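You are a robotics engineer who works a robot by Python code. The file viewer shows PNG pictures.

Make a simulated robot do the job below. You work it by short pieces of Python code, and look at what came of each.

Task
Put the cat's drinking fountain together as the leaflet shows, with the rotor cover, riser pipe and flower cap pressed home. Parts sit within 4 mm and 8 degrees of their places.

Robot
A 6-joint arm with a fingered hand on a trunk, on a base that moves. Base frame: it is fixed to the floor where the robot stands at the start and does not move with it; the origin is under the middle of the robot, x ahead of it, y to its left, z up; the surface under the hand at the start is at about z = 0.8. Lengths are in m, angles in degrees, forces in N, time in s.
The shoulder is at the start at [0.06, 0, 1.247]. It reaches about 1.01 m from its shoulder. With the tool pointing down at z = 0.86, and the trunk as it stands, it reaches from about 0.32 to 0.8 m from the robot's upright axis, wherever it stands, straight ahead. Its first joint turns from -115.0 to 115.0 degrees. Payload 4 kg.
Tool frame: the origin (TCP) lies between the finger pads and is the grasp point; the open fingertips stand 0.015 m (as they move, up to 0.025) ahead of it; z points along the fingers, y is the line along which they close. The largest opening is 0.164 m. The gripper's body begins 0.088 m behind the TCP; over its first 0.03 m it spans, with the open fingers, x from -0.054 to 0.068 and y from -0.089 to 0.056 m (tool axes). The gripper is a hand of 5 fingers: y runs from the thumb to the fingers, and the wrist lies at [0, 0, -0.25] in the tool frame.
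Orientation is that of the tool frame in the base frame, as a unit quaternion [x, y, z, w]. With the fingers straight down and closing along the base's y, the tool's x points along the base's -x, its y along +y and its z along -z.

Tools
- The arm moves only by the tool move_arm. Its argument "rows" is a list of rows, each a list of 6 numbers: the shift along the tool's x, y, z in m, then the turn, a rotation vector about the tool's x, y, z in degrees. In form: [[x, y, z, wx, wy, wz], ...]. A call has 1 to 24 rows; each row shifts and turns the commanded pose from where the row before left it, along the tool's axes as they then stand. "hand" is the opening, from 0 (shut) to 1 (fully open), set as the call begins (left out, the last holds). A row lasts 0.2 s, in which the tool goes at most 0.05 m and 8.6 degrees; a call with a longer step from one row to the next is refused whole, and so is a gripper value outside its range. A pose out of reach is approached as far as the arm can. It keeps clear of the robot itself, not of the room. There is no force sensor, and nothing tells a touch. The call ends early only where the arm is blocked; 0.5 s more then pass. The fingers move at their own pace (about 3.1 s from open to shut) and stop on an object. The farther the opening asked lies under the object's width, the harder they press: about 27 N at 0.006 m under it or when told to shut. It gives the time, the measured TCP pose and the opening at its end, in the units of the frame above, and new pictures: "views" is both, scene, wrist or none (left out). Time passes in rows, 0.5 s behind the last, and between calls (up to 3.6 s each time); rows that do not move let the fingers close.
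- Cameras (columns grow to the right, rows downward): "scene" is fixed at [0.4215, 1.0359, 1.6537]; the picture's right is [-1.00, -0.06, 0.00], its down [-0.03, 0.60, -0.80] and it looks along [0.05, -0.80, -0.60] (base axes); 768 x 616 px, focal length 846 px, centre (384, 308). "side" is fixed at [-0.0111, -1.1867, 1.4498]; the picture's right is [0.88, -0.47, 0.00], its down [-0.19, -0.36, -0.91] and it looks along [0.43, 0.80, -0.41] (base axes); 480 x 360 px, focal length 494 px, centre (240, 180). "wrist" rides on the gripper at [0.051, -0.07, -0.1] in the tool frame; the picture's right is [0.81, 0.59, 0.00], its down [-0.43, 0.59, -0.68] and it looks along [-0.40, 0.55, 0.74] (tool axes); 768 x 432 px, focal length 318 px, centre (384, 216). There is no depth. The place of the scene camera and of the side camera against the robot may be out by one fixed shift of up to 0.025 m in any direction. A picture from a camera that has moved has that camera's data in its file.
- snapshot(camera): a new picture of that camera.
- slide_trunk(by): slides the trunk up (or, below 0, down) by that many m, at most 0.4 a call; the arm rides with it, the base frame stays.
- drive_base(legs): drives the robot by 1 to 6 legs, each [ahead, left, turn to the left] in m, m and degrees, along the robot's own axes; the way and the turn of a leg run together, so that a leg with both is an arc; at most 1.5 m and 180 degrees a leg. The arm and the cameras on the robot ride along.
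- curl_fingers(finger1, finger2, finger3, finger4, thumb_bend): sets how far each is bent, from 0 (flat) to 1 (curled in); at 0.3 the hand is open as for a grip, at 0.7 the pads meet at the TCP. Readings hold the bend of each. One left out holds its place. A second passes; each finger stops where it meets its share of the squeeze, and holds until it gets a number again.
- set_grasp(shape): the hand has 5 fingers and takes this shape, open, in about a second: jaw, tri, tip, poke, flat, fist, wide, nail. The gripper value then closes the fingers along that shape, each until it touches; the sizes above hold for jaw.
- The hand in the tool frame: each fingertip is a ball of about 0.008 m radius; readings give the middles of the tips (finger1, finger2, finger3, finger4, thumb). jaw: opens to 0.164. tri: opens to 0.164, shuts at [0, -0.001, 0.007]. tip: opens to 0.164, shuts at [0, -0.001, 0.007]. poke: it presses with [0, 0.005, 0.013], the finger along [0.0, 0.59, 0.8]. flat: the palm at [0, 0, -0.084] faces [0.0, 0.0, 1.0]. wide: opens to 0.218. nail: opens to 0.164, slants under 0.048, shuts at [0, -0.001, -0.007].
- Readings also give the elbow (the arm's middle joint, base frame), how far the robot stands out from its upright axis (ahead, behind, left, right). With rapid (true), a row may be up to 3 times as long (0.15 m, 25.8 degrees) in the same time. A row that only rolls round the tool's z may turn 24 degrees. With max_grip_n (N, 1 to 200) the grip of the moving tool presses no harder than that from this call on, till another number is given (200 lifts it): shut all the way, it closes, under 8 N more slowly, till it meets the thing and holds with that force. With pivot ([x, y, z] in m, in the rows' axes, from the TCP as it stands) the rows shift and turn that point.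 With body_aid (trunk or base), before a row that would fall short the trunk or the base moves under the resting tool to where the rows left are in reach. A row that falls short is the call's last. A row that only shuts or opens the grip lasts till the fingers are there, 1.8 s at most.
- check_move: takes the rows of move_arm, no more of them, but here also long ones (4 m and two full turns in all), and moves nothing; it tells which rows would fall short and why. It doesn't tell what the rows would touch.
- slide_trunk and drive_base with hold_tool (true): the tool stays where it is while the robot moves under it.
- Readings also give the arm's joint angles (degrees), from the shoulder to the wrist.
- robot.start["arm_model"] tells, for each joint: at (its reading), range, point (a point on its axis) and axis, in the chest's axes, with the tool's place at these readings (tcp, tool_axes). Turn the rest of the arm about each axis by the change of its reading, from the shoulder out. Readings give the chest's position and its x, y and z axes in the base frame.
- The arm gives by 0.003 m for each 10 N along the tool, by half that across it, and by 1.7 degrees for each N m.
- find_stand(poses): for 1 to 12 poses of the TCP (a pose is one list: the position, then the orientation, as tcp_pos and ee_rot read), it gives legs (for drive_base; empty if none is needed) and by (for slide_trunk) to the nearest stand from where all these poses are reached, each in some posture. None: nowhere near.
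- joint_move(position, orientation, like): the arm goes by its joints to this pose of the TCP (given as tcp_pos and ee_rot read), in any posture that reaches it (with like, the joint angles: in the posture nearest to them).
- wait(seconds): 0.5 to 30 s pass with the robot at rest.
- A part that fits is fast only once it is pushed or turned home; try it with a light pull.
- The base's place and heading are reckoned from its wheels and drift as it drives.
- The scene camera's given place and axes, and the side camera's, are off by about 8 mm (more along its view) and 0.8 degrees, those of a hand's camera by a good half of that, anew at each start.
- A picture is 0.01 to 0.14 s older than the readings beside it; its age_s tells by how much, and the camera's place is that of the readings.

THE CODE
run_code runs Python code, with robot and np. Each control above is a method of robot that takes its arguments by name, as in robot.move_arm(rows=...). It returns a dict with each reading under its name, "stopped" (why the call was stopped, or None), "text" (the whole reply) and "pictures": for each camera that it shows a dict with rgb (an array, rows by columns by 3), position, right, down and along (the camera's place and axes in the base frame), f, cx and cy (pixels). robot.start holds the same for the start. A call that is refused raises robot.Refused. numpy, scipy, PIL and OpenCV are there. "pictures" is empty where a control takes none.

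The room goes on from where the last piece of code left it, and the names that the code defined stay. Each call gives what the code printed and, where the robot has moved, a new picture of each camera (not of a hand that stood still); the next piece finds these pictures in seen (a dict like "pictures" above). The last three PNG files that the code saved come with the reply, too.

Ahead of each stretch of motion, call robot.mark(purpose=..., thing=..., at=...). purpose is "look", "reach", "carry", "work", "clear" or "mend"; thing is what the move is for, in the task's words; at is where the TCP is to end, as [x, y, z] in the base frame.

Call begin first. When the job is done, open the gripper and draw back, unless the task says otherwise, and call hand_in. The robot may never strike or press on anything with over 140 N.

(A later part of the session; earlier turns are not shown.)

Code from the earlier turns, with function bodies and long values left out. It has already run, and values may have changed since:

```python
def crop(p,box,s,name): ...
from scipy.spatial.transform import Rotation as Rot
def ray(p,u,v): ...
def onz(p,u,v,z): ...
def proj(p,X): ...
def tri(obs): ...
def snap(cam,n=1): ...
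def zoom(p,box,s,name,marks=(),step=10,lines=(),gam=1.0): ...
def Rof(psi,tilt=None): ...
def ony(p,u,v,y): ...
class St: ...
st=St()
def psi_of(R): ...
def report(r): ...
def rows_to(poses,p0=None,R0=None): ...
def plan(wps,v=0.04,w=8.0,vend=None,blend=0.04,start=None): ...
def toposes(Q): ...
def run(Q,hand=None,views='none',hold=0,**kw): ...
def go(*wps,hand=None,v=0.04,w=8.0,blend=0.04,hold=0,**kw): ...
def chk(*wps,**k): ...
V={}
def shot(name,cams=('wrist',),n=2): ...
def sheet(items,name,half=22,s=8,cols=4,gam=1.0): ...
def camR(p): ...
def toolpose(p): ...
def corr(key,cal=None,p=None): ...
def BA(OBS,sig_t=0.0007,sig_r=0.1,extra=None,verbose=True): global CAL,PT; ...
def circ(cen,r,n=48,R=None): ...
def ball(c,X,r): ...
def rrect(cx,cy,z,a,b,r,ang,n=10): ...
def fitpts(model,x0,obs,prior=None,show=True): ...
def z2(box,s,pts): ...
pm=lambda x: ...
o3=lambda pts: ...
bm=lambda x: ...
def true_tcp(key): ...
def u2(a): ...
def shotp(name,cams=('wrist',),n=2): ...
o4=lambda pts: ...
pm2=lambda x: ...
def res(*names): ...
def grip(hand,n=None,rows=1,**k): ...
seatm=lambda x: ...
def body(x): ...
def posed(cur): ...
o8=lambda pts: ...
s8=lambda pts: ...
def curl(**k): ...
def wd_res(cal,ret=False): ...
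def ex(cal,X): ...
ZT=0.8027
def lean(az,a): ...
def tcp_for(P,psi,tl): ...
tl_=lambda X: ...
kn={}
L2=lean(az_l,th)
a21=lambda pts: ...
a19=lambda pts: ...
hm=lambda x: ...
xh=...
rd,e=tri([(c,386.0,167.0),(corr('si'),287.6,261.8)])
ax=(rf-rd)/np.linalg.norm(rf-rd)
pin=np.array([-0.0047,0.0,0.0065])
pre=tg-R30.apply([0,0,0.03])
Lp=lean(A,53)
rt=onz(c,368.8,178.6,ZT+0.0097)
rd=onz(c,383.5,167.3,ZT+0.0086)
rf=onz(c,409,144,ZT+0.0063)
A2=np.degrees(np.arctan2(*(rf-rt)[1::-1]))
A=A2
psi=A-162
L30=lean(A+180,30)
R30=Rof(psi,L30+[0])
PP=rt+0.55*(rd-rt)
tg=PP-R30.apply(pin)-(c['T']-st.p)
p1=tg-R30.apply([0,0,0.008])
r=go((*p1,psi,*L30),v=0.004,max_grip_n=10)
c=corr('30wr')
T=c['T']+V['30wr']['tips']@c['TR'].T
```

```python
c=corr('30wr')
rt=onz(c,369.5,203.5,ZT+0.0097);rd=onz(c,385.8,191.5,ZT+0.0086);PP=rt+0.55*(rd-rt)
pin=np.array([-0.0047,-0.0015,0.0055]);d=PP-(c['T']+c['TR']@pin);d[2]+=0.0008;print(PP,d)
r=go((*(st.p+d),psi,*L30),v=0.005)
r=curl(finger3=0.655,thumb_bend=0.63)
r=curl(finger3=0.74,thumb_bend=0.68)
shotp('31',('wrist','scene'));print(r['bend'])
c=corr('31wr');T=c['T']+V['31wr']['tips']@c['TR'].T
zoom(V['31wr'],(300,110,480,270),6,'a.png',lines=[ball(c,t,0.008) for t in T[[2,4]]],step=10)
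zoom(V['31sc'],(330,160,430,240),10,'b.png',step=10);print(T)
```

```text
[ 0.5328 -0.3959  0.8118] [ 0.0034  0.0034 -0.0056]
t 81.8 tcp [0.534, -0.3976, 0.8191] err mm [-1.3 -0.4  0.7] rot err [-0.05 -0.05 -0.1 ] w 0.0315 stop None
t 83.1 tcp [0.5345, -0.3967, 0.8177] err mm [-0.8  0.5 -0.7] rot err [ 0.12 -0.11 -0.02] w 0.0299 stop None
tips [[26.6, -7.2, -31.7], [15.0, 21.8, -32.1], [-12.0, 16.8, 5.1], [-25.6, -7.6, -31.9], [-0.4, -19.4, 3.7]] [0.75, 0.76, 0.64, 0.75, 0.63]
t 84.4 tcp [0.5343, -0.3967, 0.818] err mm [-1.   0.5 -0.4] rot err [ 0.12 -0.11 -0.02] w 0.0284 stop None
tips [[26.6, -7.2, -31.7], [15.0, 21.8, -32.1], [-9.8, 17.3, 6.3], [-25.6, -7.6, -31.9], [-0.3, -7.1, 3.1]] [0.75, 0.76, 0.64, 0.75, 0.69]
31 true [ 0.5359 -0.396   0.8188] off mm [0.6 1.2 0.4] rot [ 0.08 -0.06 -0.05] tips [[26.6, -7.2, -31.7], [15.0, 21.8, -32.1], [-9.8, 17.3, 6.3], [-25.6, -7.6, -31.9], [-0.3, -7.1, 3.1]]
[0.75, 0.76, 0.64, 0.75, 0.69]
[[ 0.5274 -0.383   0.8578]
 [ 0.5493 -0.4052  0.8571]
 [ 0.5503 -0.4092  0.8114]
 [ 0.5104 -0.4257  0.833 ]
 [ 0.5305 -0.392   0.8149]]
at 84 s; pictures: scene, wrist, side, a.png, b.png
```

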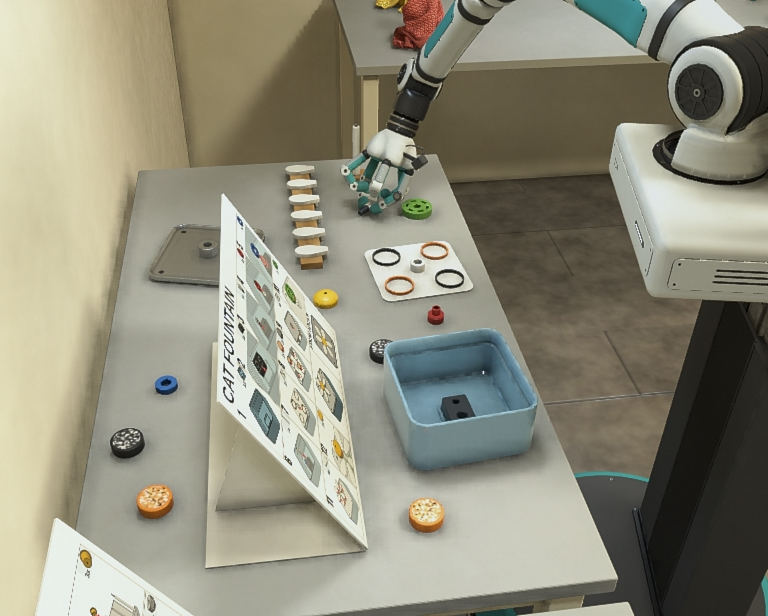

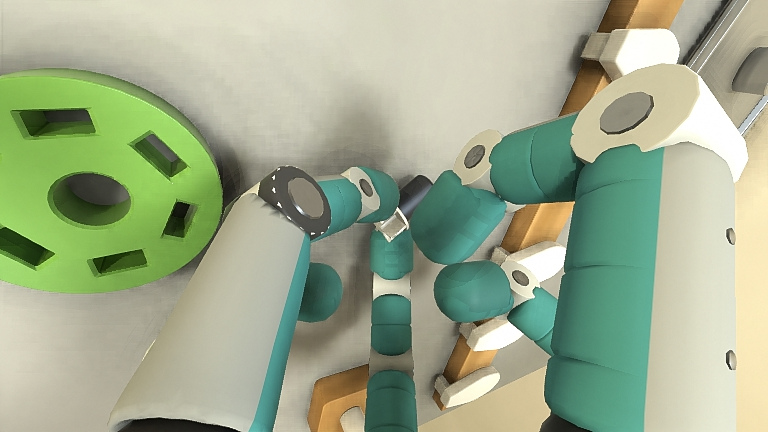

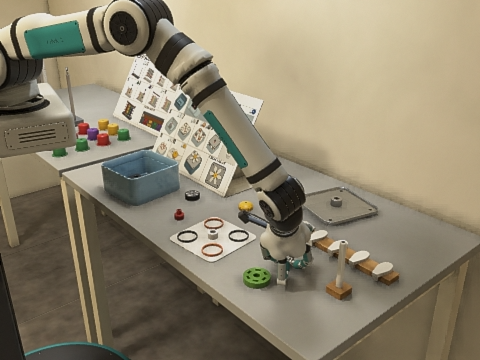

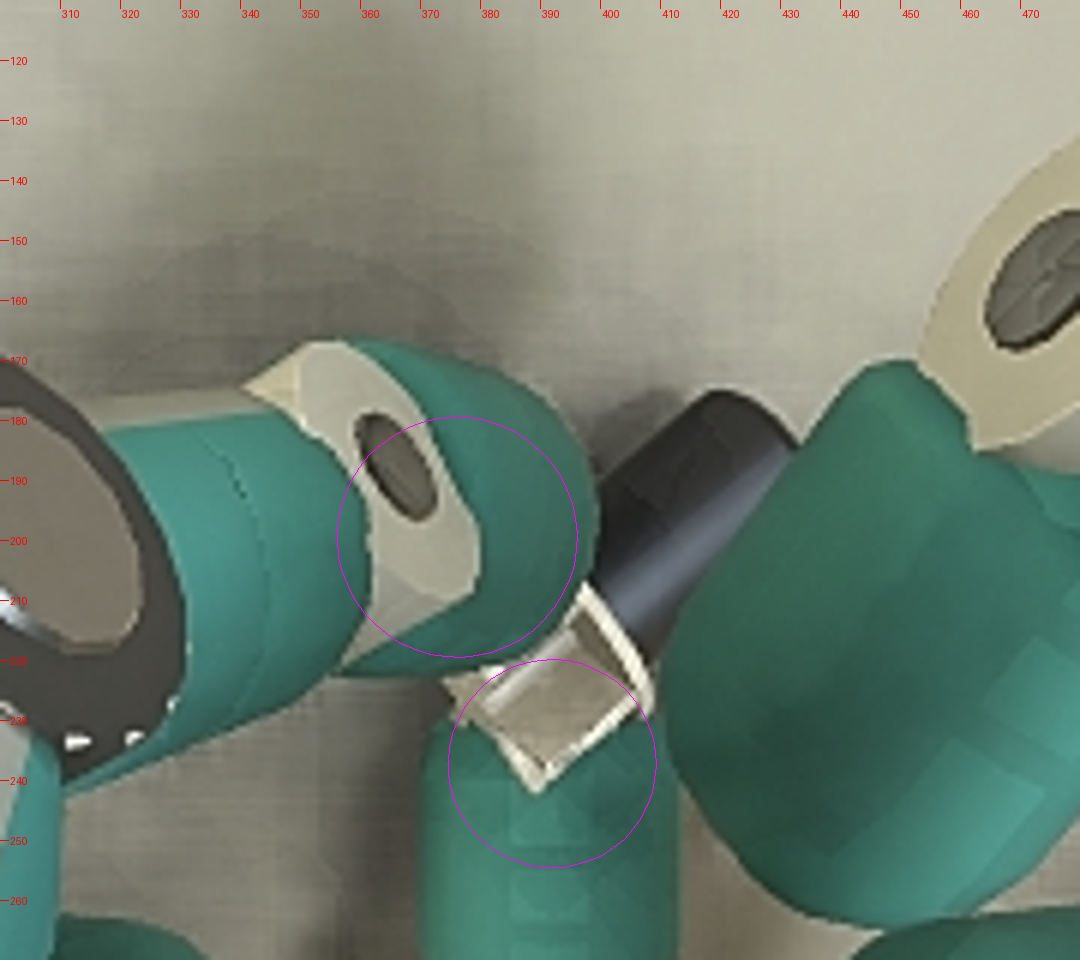

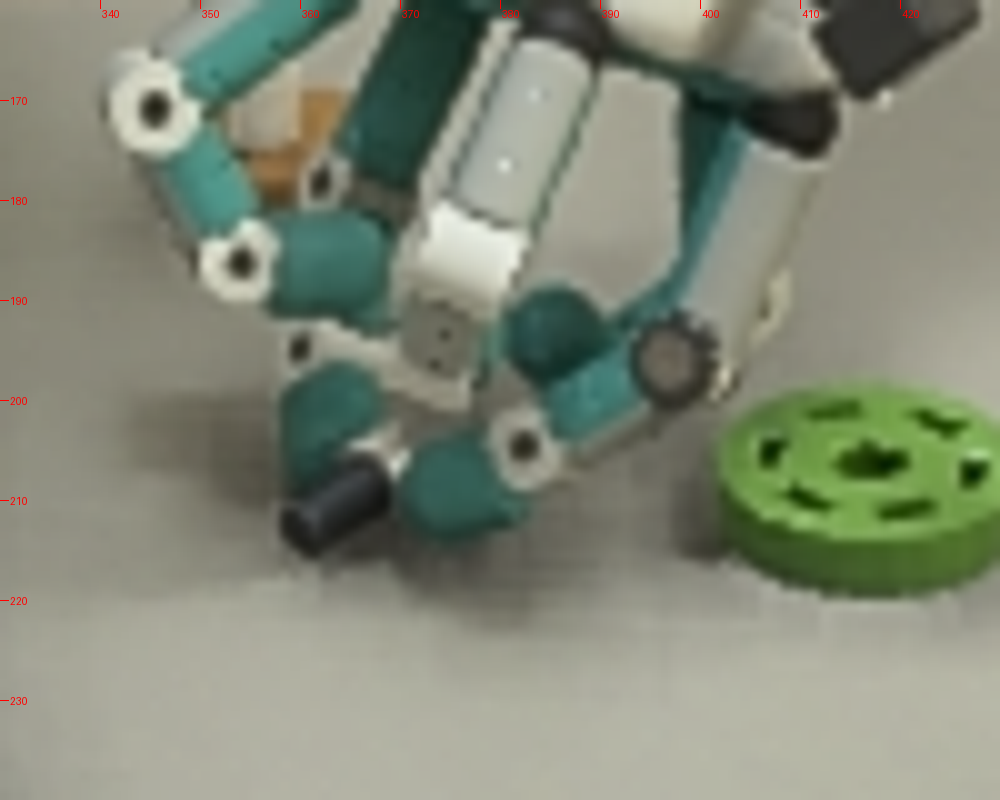

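```python
r=go((st.p[0],st.p[1],st.p[2]+0.024,psi,*L30),v=0.006)
shotp('32',('wrist','scene','side'));print(r['bend'])
zoom(V['32wr'],(350,150,460,260),9,'a.png',step=10,gam=.7)
zoom(V['32sc'],(340,175,390,220),20,'b.png',step=5,gam=.7)
```

```text
t 85.9 tcp [0.534, -0.397, 0.843] err mm [-1.3  0.2  0.6] rot err [ 0.12 -0.11 -0.02] w 0.0275 stop None
32 true [ 0.5341 -0.3965  0.8446] off mm [-1.2  0.7  2.2] rot [ 0.05 -0.07 -0.09] tips [[26.6, -7.2, -31.7], [15.0, 21.8, -32.1], [-11.3, 16.8, 7.3], [-25.6, -7.6, -31.9], [-0.4, -8.4, 2.1]]
[0.75, 0.76, 0.64, 0.75, 0.68]
at 86 s; pictures: scene, wrist, side, a.png, b.png
```

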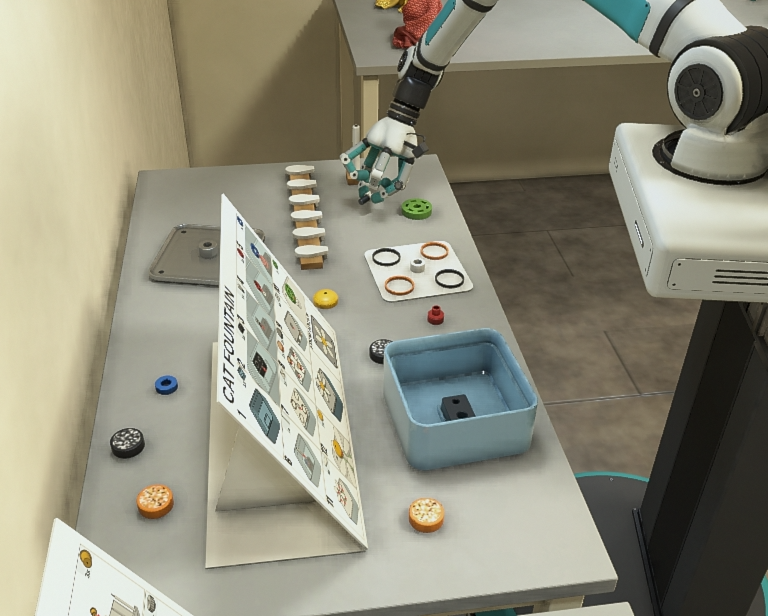

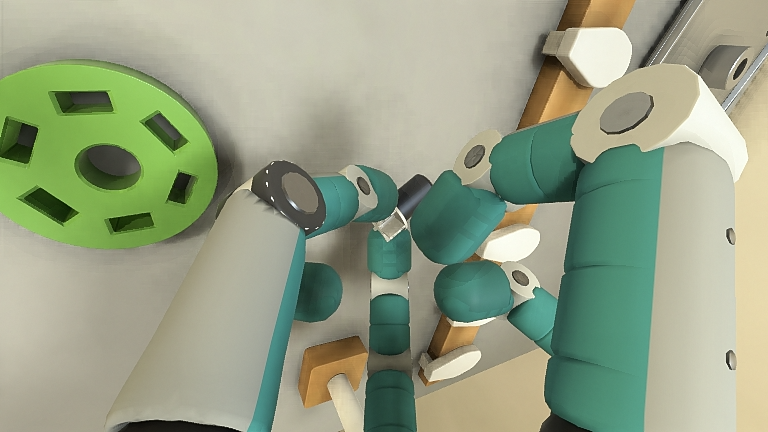

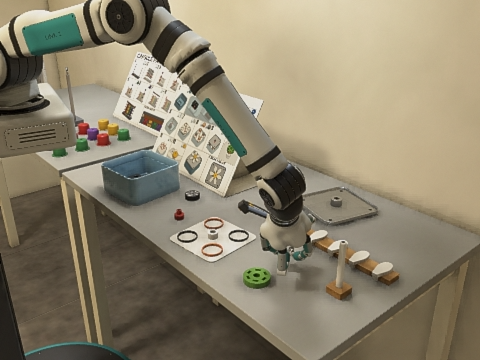

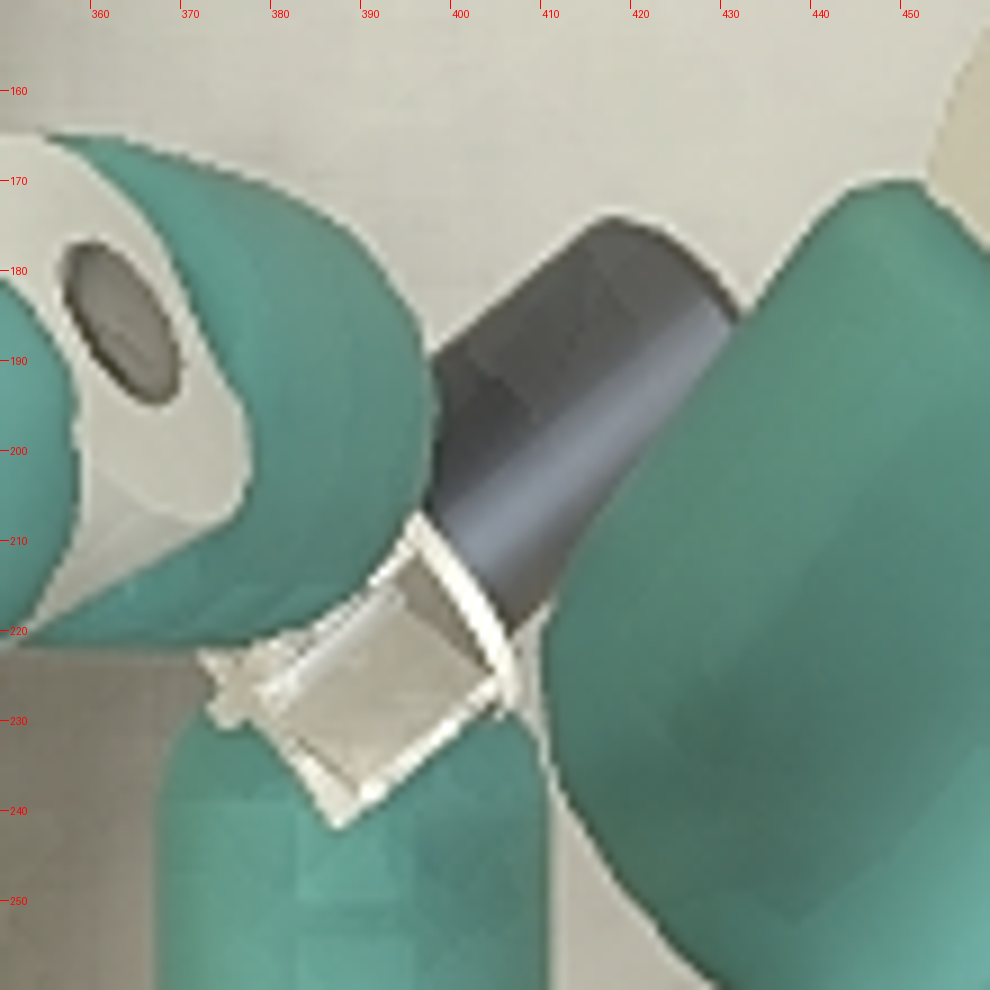

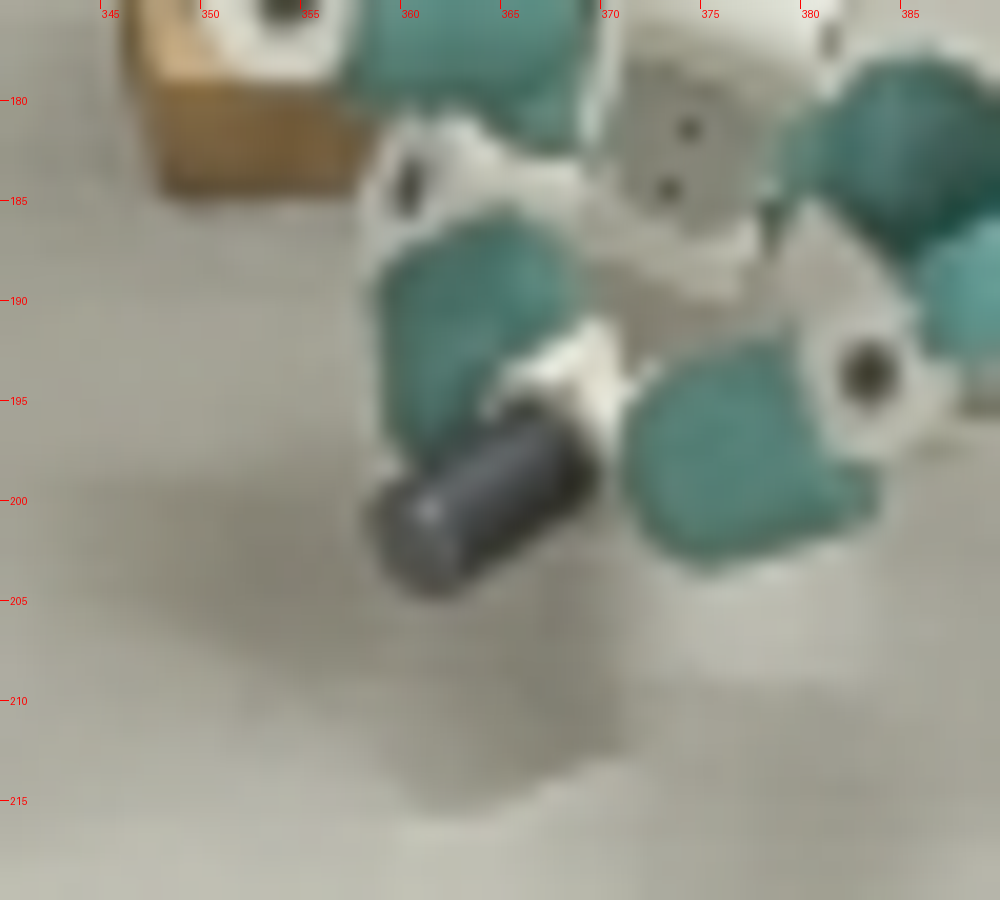

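```python
c=corr('32wr');tl_=lambda X:c['TR'].T@(X-c['T'])
f_,e1=tri([(c,426.0,185.0),(corr('sc'),361.0,202.0)]);d_,e2=tri([(c,394.3,212.3),(corr('sc'),367.6,197.0)])
print(f_,e1,d_,e2,np.linalg.norm(f_-d_),(f_-d_)/np.linalg.norm(f_-d_))
ft=tl_(f_);axr=(tl_(f_)-tl_(d_))/np.linalg.norm(f_-d_);print(ft,tl_(d_),axr,np.degrees(np.arccos(axr[2])),np.degrees(np.arctan2(axr[1],axr[0])))
Rz72=Rot.from_euler('z',72,degrees=True)
K=[kn['pip'],kn['dip'],Rz72.apply(kn['pip']),Rz72.apply(kn['dip'])]
az_l=180+psi-np.degrees(np.arctan2(axr[1],axr[0]))
for th in (44,47,50,53,56):
    R=Rof(psi,lean(az_l,th)+[0]);rs=np.degrees(np.arccos(-R.apply(axr)[2]))
    print(th,round(az_l,1),round(rs,1),[round(R.apply(k)[2]-0.0115-R.apply(ft)[2],4) for k in K],[np.round((R.apply(k-ft))[:2],3) for k in K])
h32=fitpts(lambda x:[circ([x[0],x[1],0.8145],0.0081),circ([x[0],x[1],0.8145],0.0306)],[0.447,-0.411],[('32wr',0,[(75,160),(142.5,171),(108,189.5),(105,143.5)])])
print(h32-xh[:2])
```

```text
[ 0.5547 -0.382   0.8352] [array([-0.5, -0.5]), array([-0.1, -0.1])] [ 0.5431 -0.3975  0.8375] [array([0.2, 0.2]), array([0., 0.])] 0.019534866067930933 [ 0.5973  0.7926 -0.1224]
[0.014  0.0105 0.0206] [-0.0013  0.0073  0.0088] [0.781  0.1674 0.6017] 53.00817073948662 12.099604656755908
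44 54.2 9.0 [np.float64(0.0046), np.float64(0.0052), np.float64(0.0108), np.float64(0.0093)] [array([0.012, 0.093]), array([0.005, 0.061]), array([0.079, 0.037]), array([0.049, 0.024])]
47 54.2 6.0 [np.float64(0.0003), np.float64(0.0024), np.float64(0.0068), np.float64(0.0067)] [array([0.013, 0.094]), array([0.005, 0.062]), array([0.079, 0.038]), array([0.049, 0.025])]
50 54.2 3.0 [np.float64(-0.0041), np.float64(-0.0004), np.float64(0.0027), np.float64(0.0041)] [array([0.013, 0.094]), array([0.006, 0.062]), array([0.08 , 0.039]), array([0.05 , 0.026])]
53 54.2 0.0 [np.float64(-0.0085), np.float64(-0.0032), np.float64(-0.0014), np.float64(0.0015)] [array([0.013, 0.094]), array([0.006, 0.063]), array([0.08 , 0.039]), array([0.05 , 0.027])]
56 54.2 3.0 [np.float64(-0.0129), np.float64(-0.0061), np.float64(-0.0055), np.float64(-0.0012)] [array([0.013, 0.094]), array([0.006, 0.063]), array([0.081, 0.04 ]), array([0.05 , 0.027])]
fit [ 0.4459 -0.4116] rms 0.75 n 4
[-0.0015 -0.0005]
at 86 s; pictures: none, as the robot has not moved
```

```python
th=50;L2=lean(az_l,th);pin=ft.copy()
HUB=np.array([0.4468,-0.4113,0.8145]);off=c['T']-st.p;off=np.array([-0.0008,0.0007,0.001])
F0=st.p+R30.apply(ft);wp=[]
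for f in (0.25,0.5,0.75,1.0):
    tl=np.array(L30)+(np.array(L2)-L30)*f
    Pf=F0+(HUB-off-F0)*f;Pf[2]=(0.838,0.836,0.83,0.8215)[int(f*4)-1]
    wp.append((*tcp_for(Pf,psi,tl),psi,*tl))
chk(*wp)
r=go(*wp,w=6,v=0.02,blend=0.005)
print(r['joint angles'])
shotp('33',('wrist','scene','side'))
c=corr('33wr');F=c['T']+c['TR']@ft;print(F)
zoom(V['33wr'],(340,110,500,260),7,'a.png',step=10,gam=.7,lines=[proj(c,circ(HUB,0.0081)),proj(c,circ([F[0],F[1],HUB[2]],0.0063))],marks=[proj(c,F)])
zoom(V['33si'],(230,235,290,295),16,'c.png',step=5,marks=[proj(corr('si'),F),proj(corr('si'),HUB)])
```

```text
12 every row is in reach
fingertips at the last pose, as now bent (base frame): [[0.457, -0.362, 0.849], [0.481, -0.383, 0.853], [0.454, -0.421, 0.848], [0.447, -0.395, 0.888], [0.436, -0.4, 0.847]]
t 89.9 tcp [0.4439, -0.403, 0.8472] err mm [-1.   0.2  0.3] rot err [-0.08  0.23  0.16] w 0.0275 stop None
[26.5, 66.2, 0.0, 87.6, -62.7, 58.6, 47.1]
33 true [ 0.4444 -0.404   0.848 ] off mm [-0.5 -0.8  1.2] rot [-0.08  0.29  0.23] tips [[26.6, -7.2, -31.7], [15.0, 21.8, -32.1], [-11.3, 16.8, 7.3], [-25.6, -7.6, -31.9], [-0.4, -8.4, 2.1]]
[ 0.447  -0.4129  0.8227]
at 90 s; pictures: scene, wrist, side, a.png, c.png
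```

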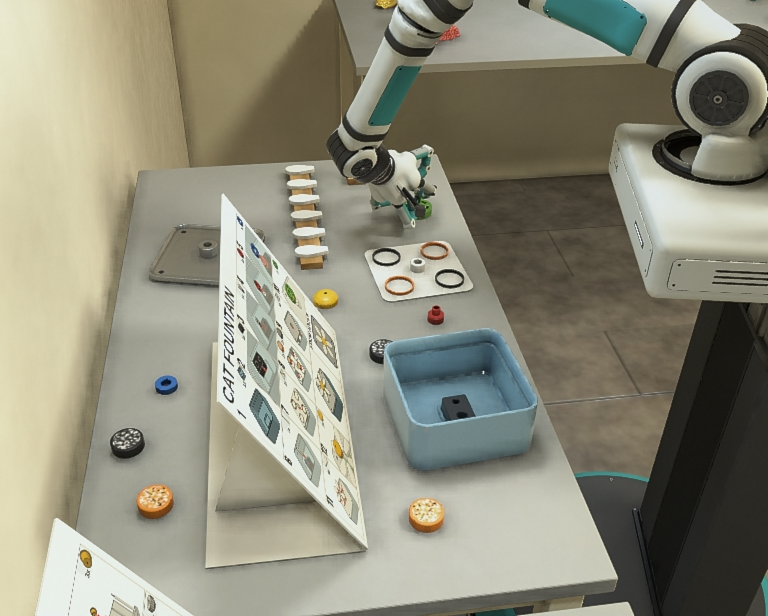

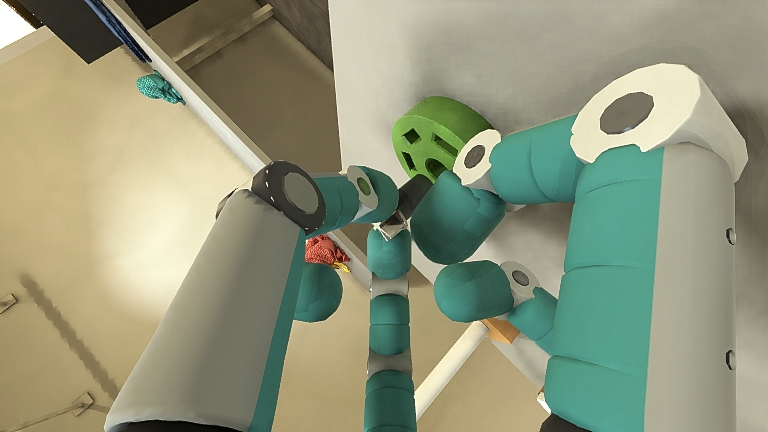

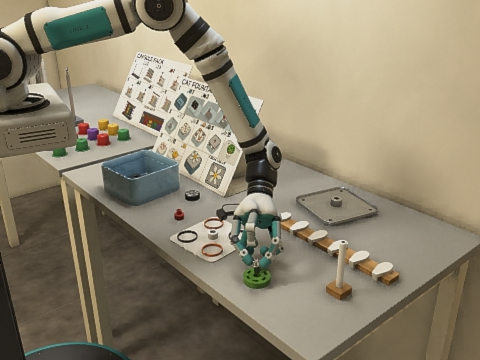

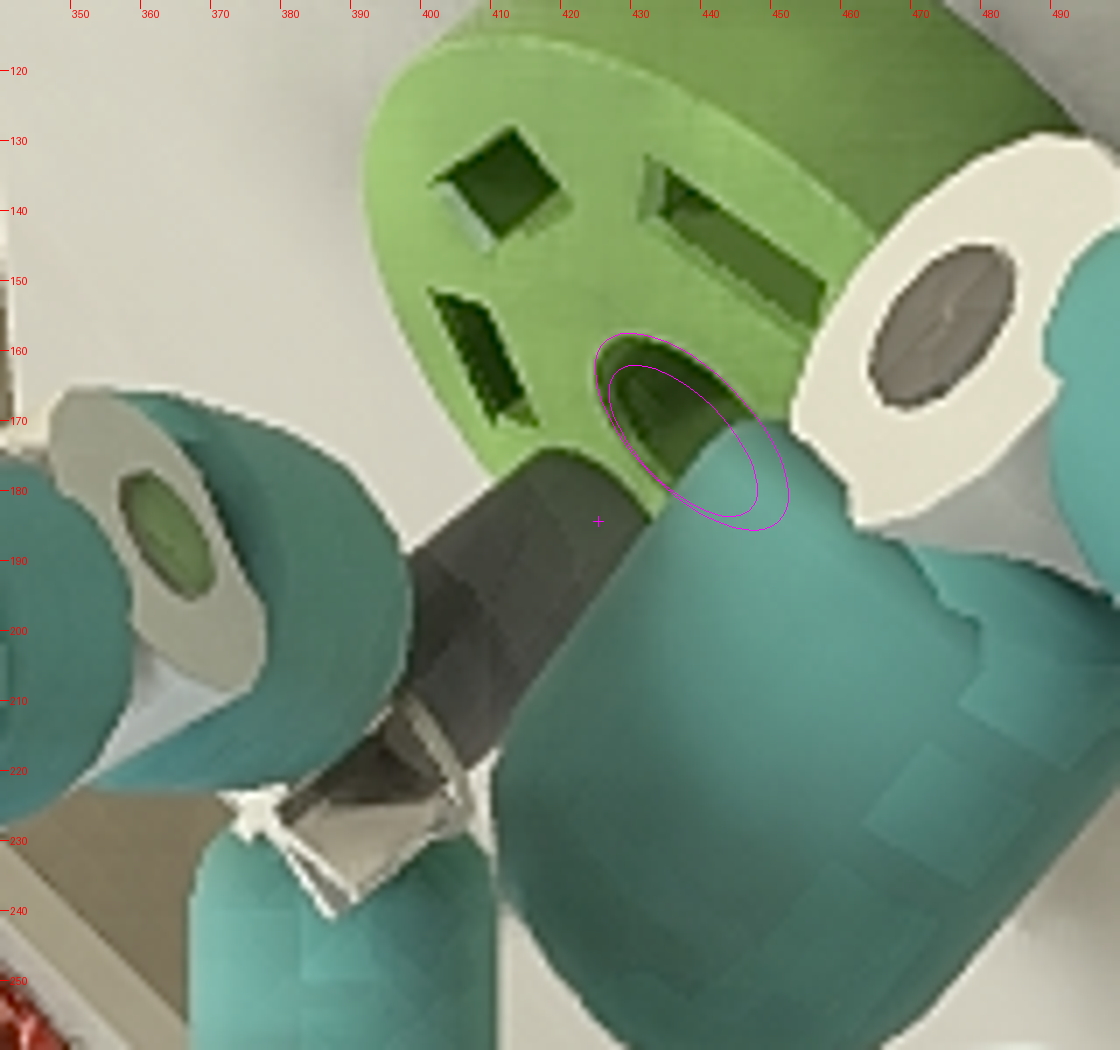

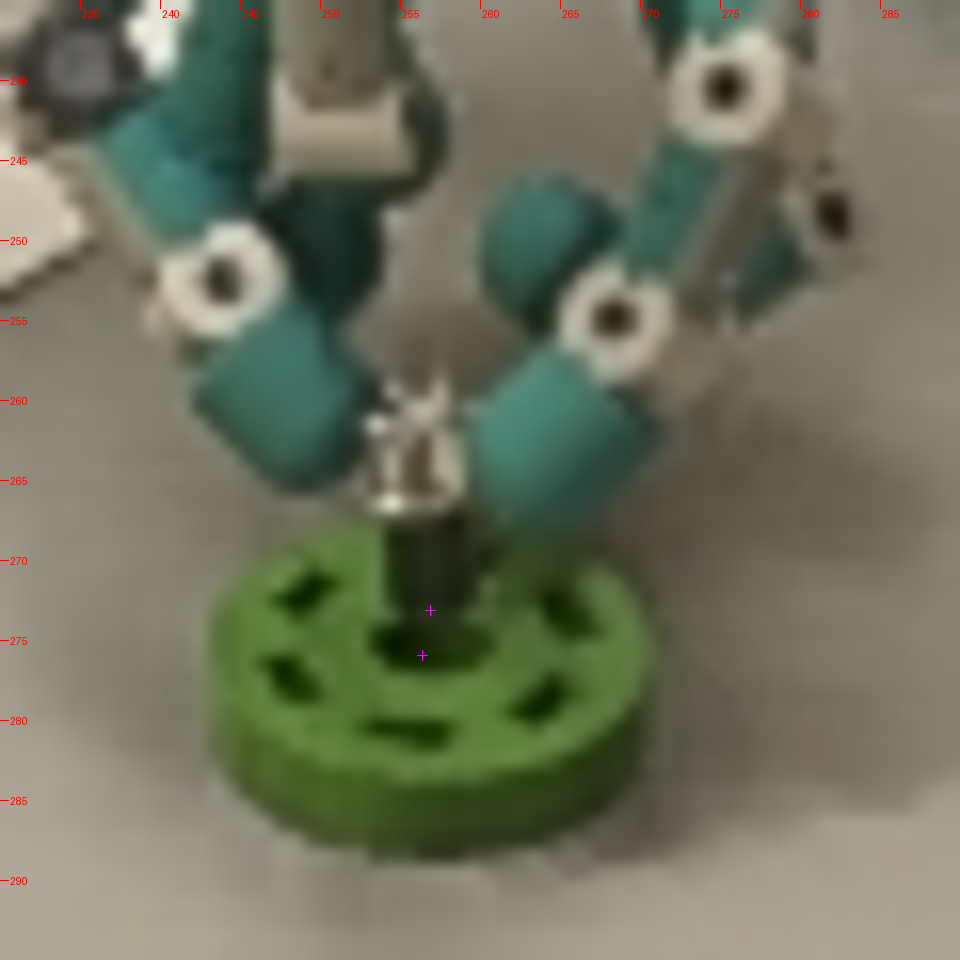

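```python
d=0.0012*u2(62)
r=go((st.p[0]+d[0],st.p[1]+d[1],st.p[2]-0.005,psi,*L2),(st.p[0]+d[0],st.p[1]+d[1],st.p[2]-0.0148,psi,*L2),v=0.003,blend=0.001)
shotp('34',('wrist','side'))
c=corr('34wr');F=c['T']+c['TR']@ft;print(F)
zoom(V['34wr'],(340,110,500,260),7,'a.png',step=10,gam=.7,marks=[proj(c,F)])
zoom(V['34si'],(230,235,290,295),16,'c.png',step=5)
```

```text
t 91.8 tcp [0.443, -0.4012, 0.8316] err mm [-2.4  0.9 -0.5] rot err [-0.08  0.23  0.16] w 0.0275 stop None
34 true [ 0.4441 -0.4029  0.8323] off mm [-1.4 -0.7  0.2] rot [-0.01  0.22  0.21] tips [[26.6, -7.2, -31.7], [15.0, 21.8, -32.1], [-11.3, 16.8, 7.3], [-25.6, -7.6, -31.9], [-0.4, -8.4, 2.1]]
[ 0.4467 -0.4117  0.8069]
at 92 s; pictures: scene, wrist, side, a.png, c.png
```

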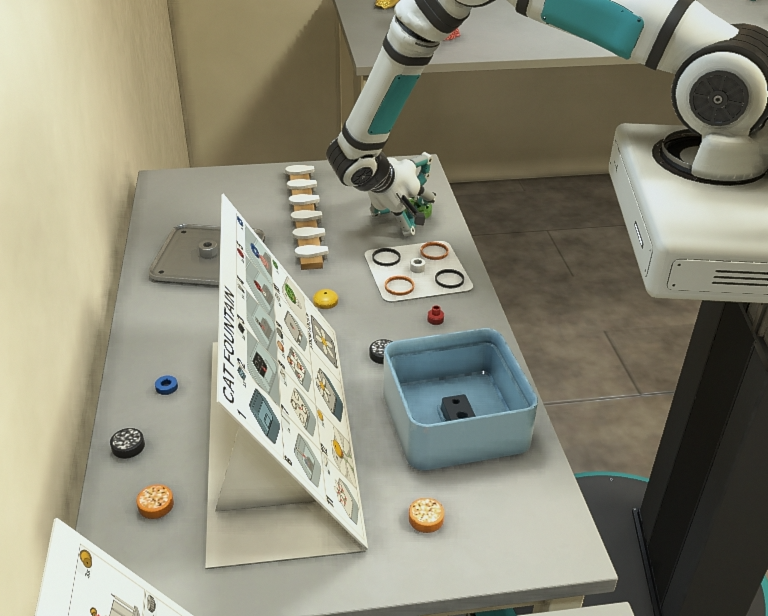

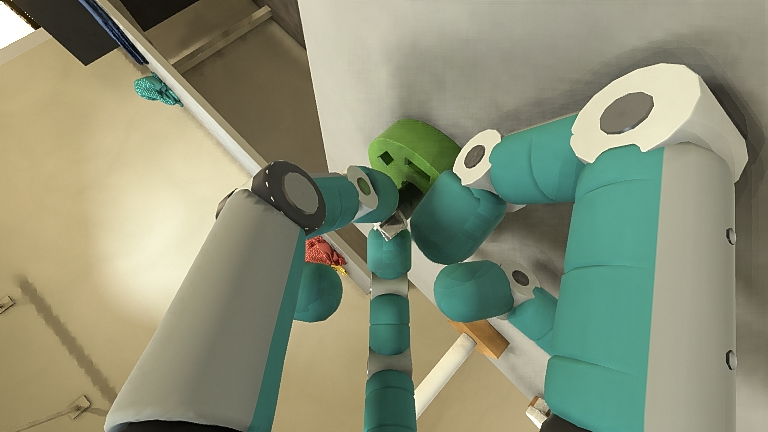

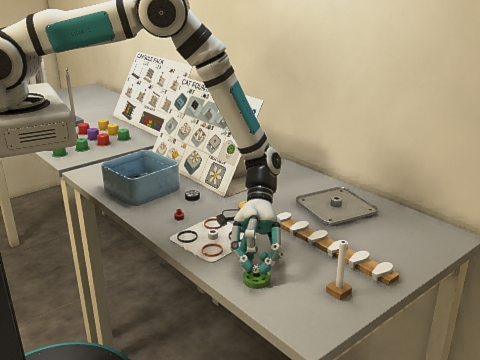

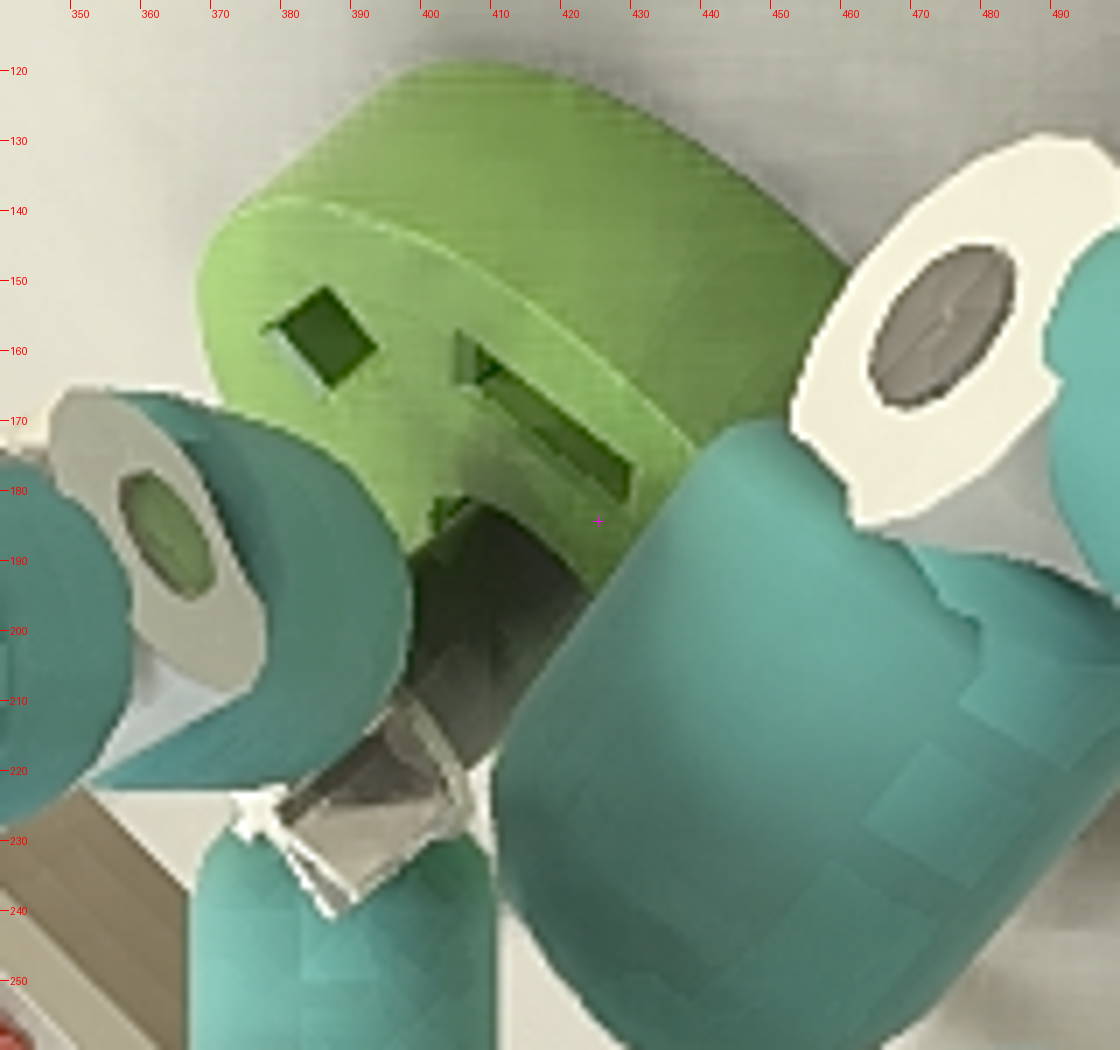

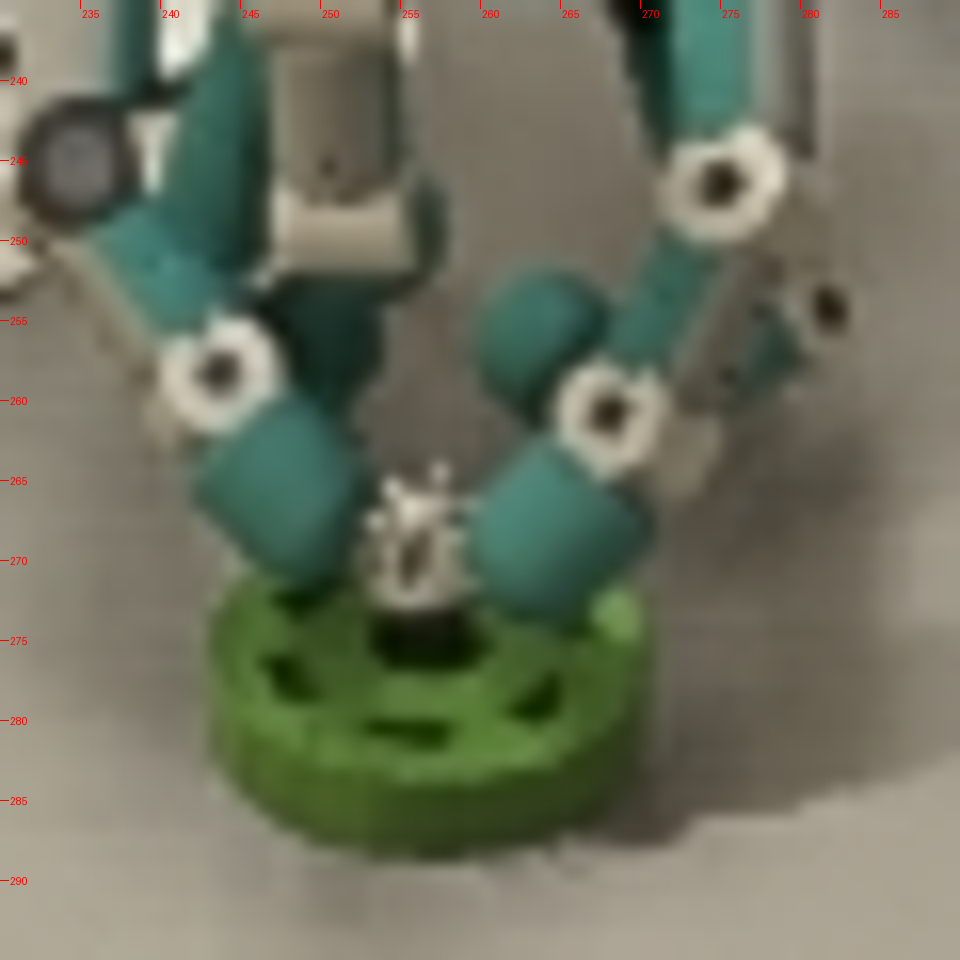

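```python
r=curl(finger3=0.6)
r=curl(thumb_bend=0.6)
shotp('35',('wrist','side'))
zoom(V['35si'],(230,235,290,295),12,'c.png',step=5)
r=go((st.p[0],st.p[1],0.862,psi,*L2),(HUB[0]+0.0008,HUB[1]-0.0007,0.872,-126.4,0,0),v=0.015,w=8,blend=0.008)
r=robot.set_grasp(shape='jaw');report(r)
shotp('36',('wrist','scene','side'))
zoom(V['36wr'],(320,70,460,210),7,'a.png',step=10,gam=.8)
zoom(V['36si'],(230,235,290,295),12,'b.png',step=5)
```

```text
t 92.9 tcp [0.4431, -0.4013, 0.8318] err mm [-2.3  0.8 -0.3] rot err [-0.16  0.18  0.2 ] w 0.0281 stop None
tips [[26.6, -7.2, -31.7], [15.0, 21.8, -32.1], [-16.0, 22.8, 7.2], [-25.6, -7.6, -31.9], [0.9, -7.5, 2.9]] [0.75, 0.76, 0.6, 0.75, 0.69]
t 94.2 tcp [0.4431, -0.4013, 0.8318] err mm [-2.3  0.8 -0.3] rot err [-0.16  0.18  0.2 ] w 0.0327 stop None
tips [[26.6, -7.2, -31.7], [15.0, 21.8, -32.1], [-16.0, 23.8, 5.5], [-25.6, -7.6, -31.9], [0.2, -23.8, 5.1]] [0.75, 0.76, 0.6, 0.75, 0.62]
35 true [ 0.4442 -0.403   0.8325] off mm [-1.2 -0.9  0.5] rot [-0.03  0.18  0.21] tips [[26.6, -7.2, -31.7], [15.0, 21.8, -32.1], [-16.0, 23.8, 5.5], [-25.6, -7.6, -31.9], [0.2, -23.8, 5.1]]
t 96.8 tcp [0.4472, -0.4117, 0.8737] err mm [-0.4  0.3  1.7] rot err [ 0.    0.   -0.01] w 0.0314 stop None
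t 97.7 tcp [0.4474, -0.4116, 0.8734] err mm [-0.2  0.4  1.4] rot err [ 0.05 -0.1   0.04] w 0.154 stop None
36 true [ 0.4475 -0.4116  0.8726] off mm [-0.1  0.4  0.6] rot [-0.05 -0.12 -0.02] tips [[84.3, -27.3, 6.8], [51.3, 70.6, 6.9], [-50.5, 71.0, 8.3], [-83.9, -26.2, 7.6], [-0.5, -84.5, 8.6]]
at 98 s; pictures: scene, wrist, side, c.png, a.png, b.png
```

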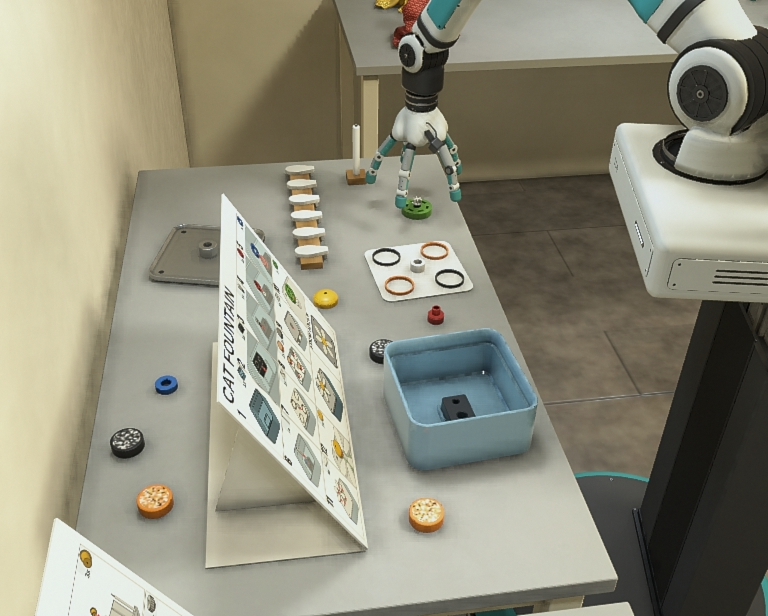

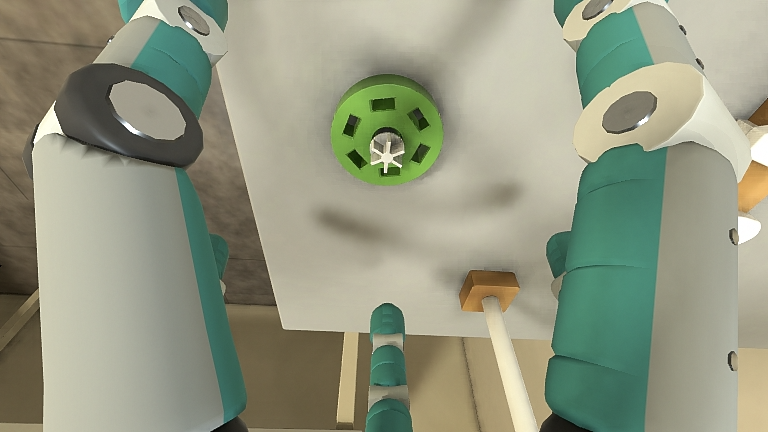

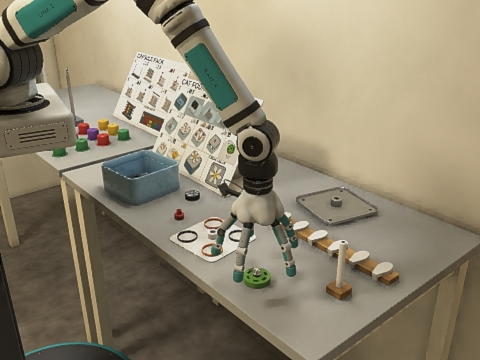

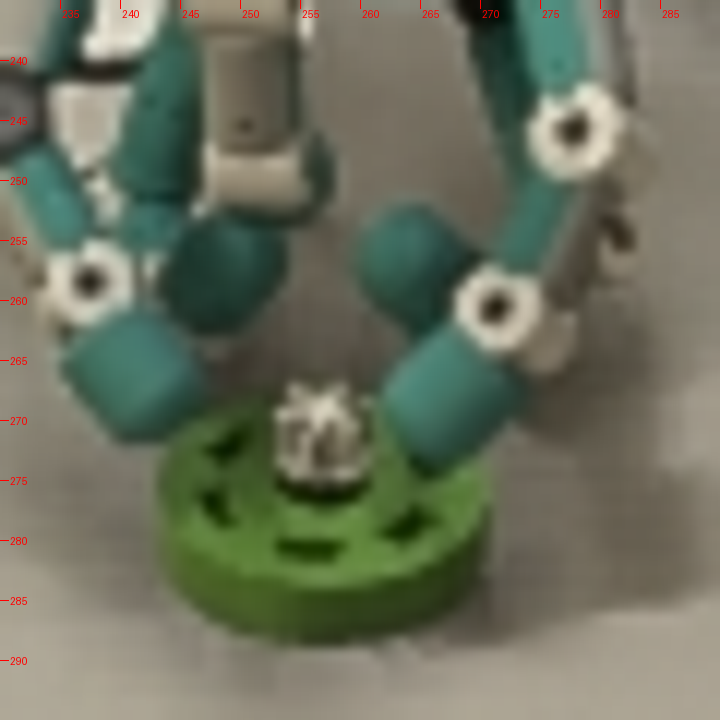

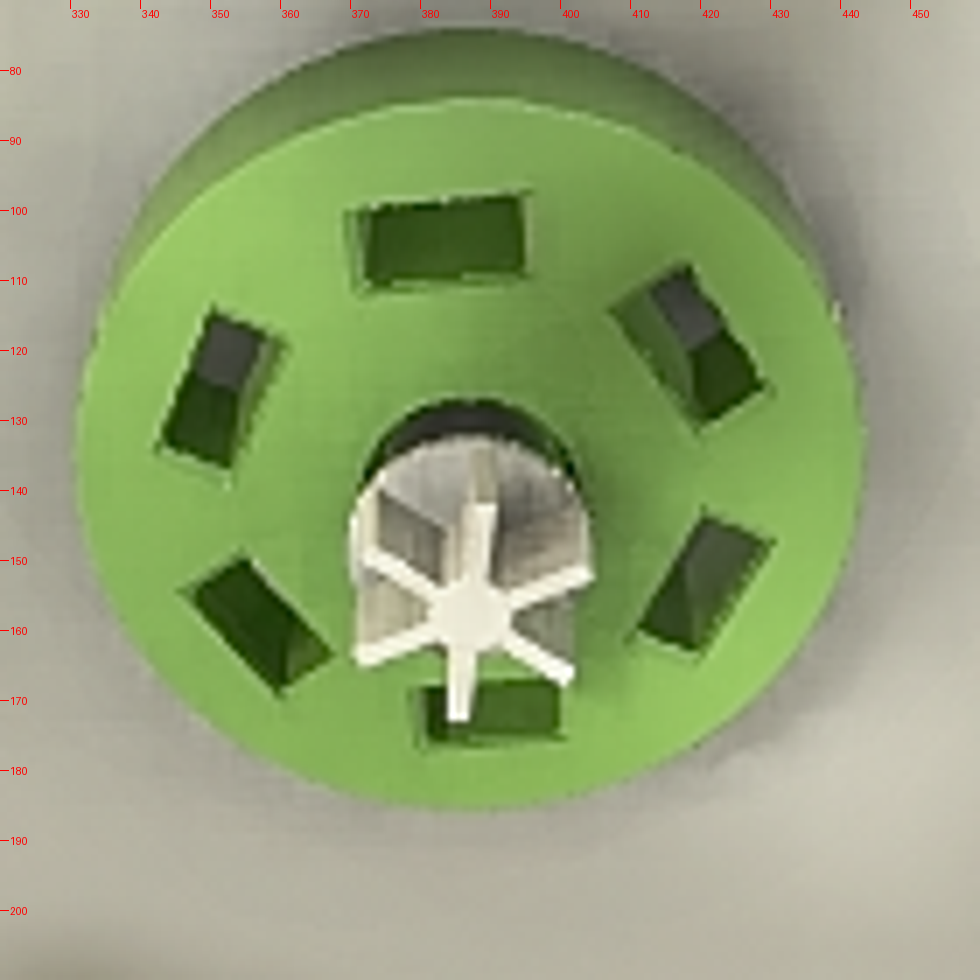

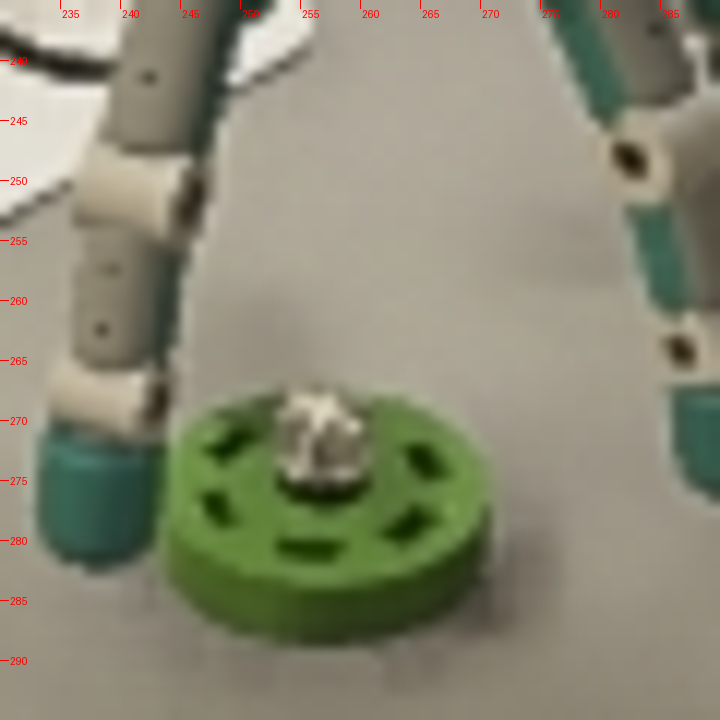

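```python
psi=-126.4
c=corr('36wr');X=onz(c,387.0,157.7,0.8317);d=X-c['T'];print(X,d)
robot.mark(purpose='reach',thing='rotor',at=[X[0],X[1],0.8325])
r=go((st.p[0]+d[0],st.p[1]+d[1],0.85,psi),(st.p[0]+d[0],st.p[1]+d[1],0.8315,psi),v=0.0035,hand=0.2,max_grip_n=10,blend=0.002)
shotp('37')
c=corr('37wr');T=c['T']+V['37wr']['tips']@c['TR'].T
zoom(V['37wr'],(320,130,460,270),7,'a.png',step=10,gam=.8,marks=[proj(c,c['T']+c['TR']@[0,0,0.0008])])
```

```text
[ 0.4475 -0.4106  0.8317] [-0.      0.001  -0.0409]
t 101.0 tcp [0.4464, -0.411, 0.8315] err mm [-1.2 -0.   0. ] rot err [ 0.05 -0.1   0.04] w 0.0364 stop None
37 true [ 0.447  -0.4098  0.8321] off mm [-0.5  1.2  0.6] rot [-0.15 -0.01  0.01] tips [[20.8, -6.5, 5.0], [13.2, 17.8, 4.9], [-13.3, 17.8, 5.4], [-21.2, -7.4, 5.3], [-0.1, -24.8, 6.1]]
at 101 s; pictures: scene, wrist, side, a.png
```

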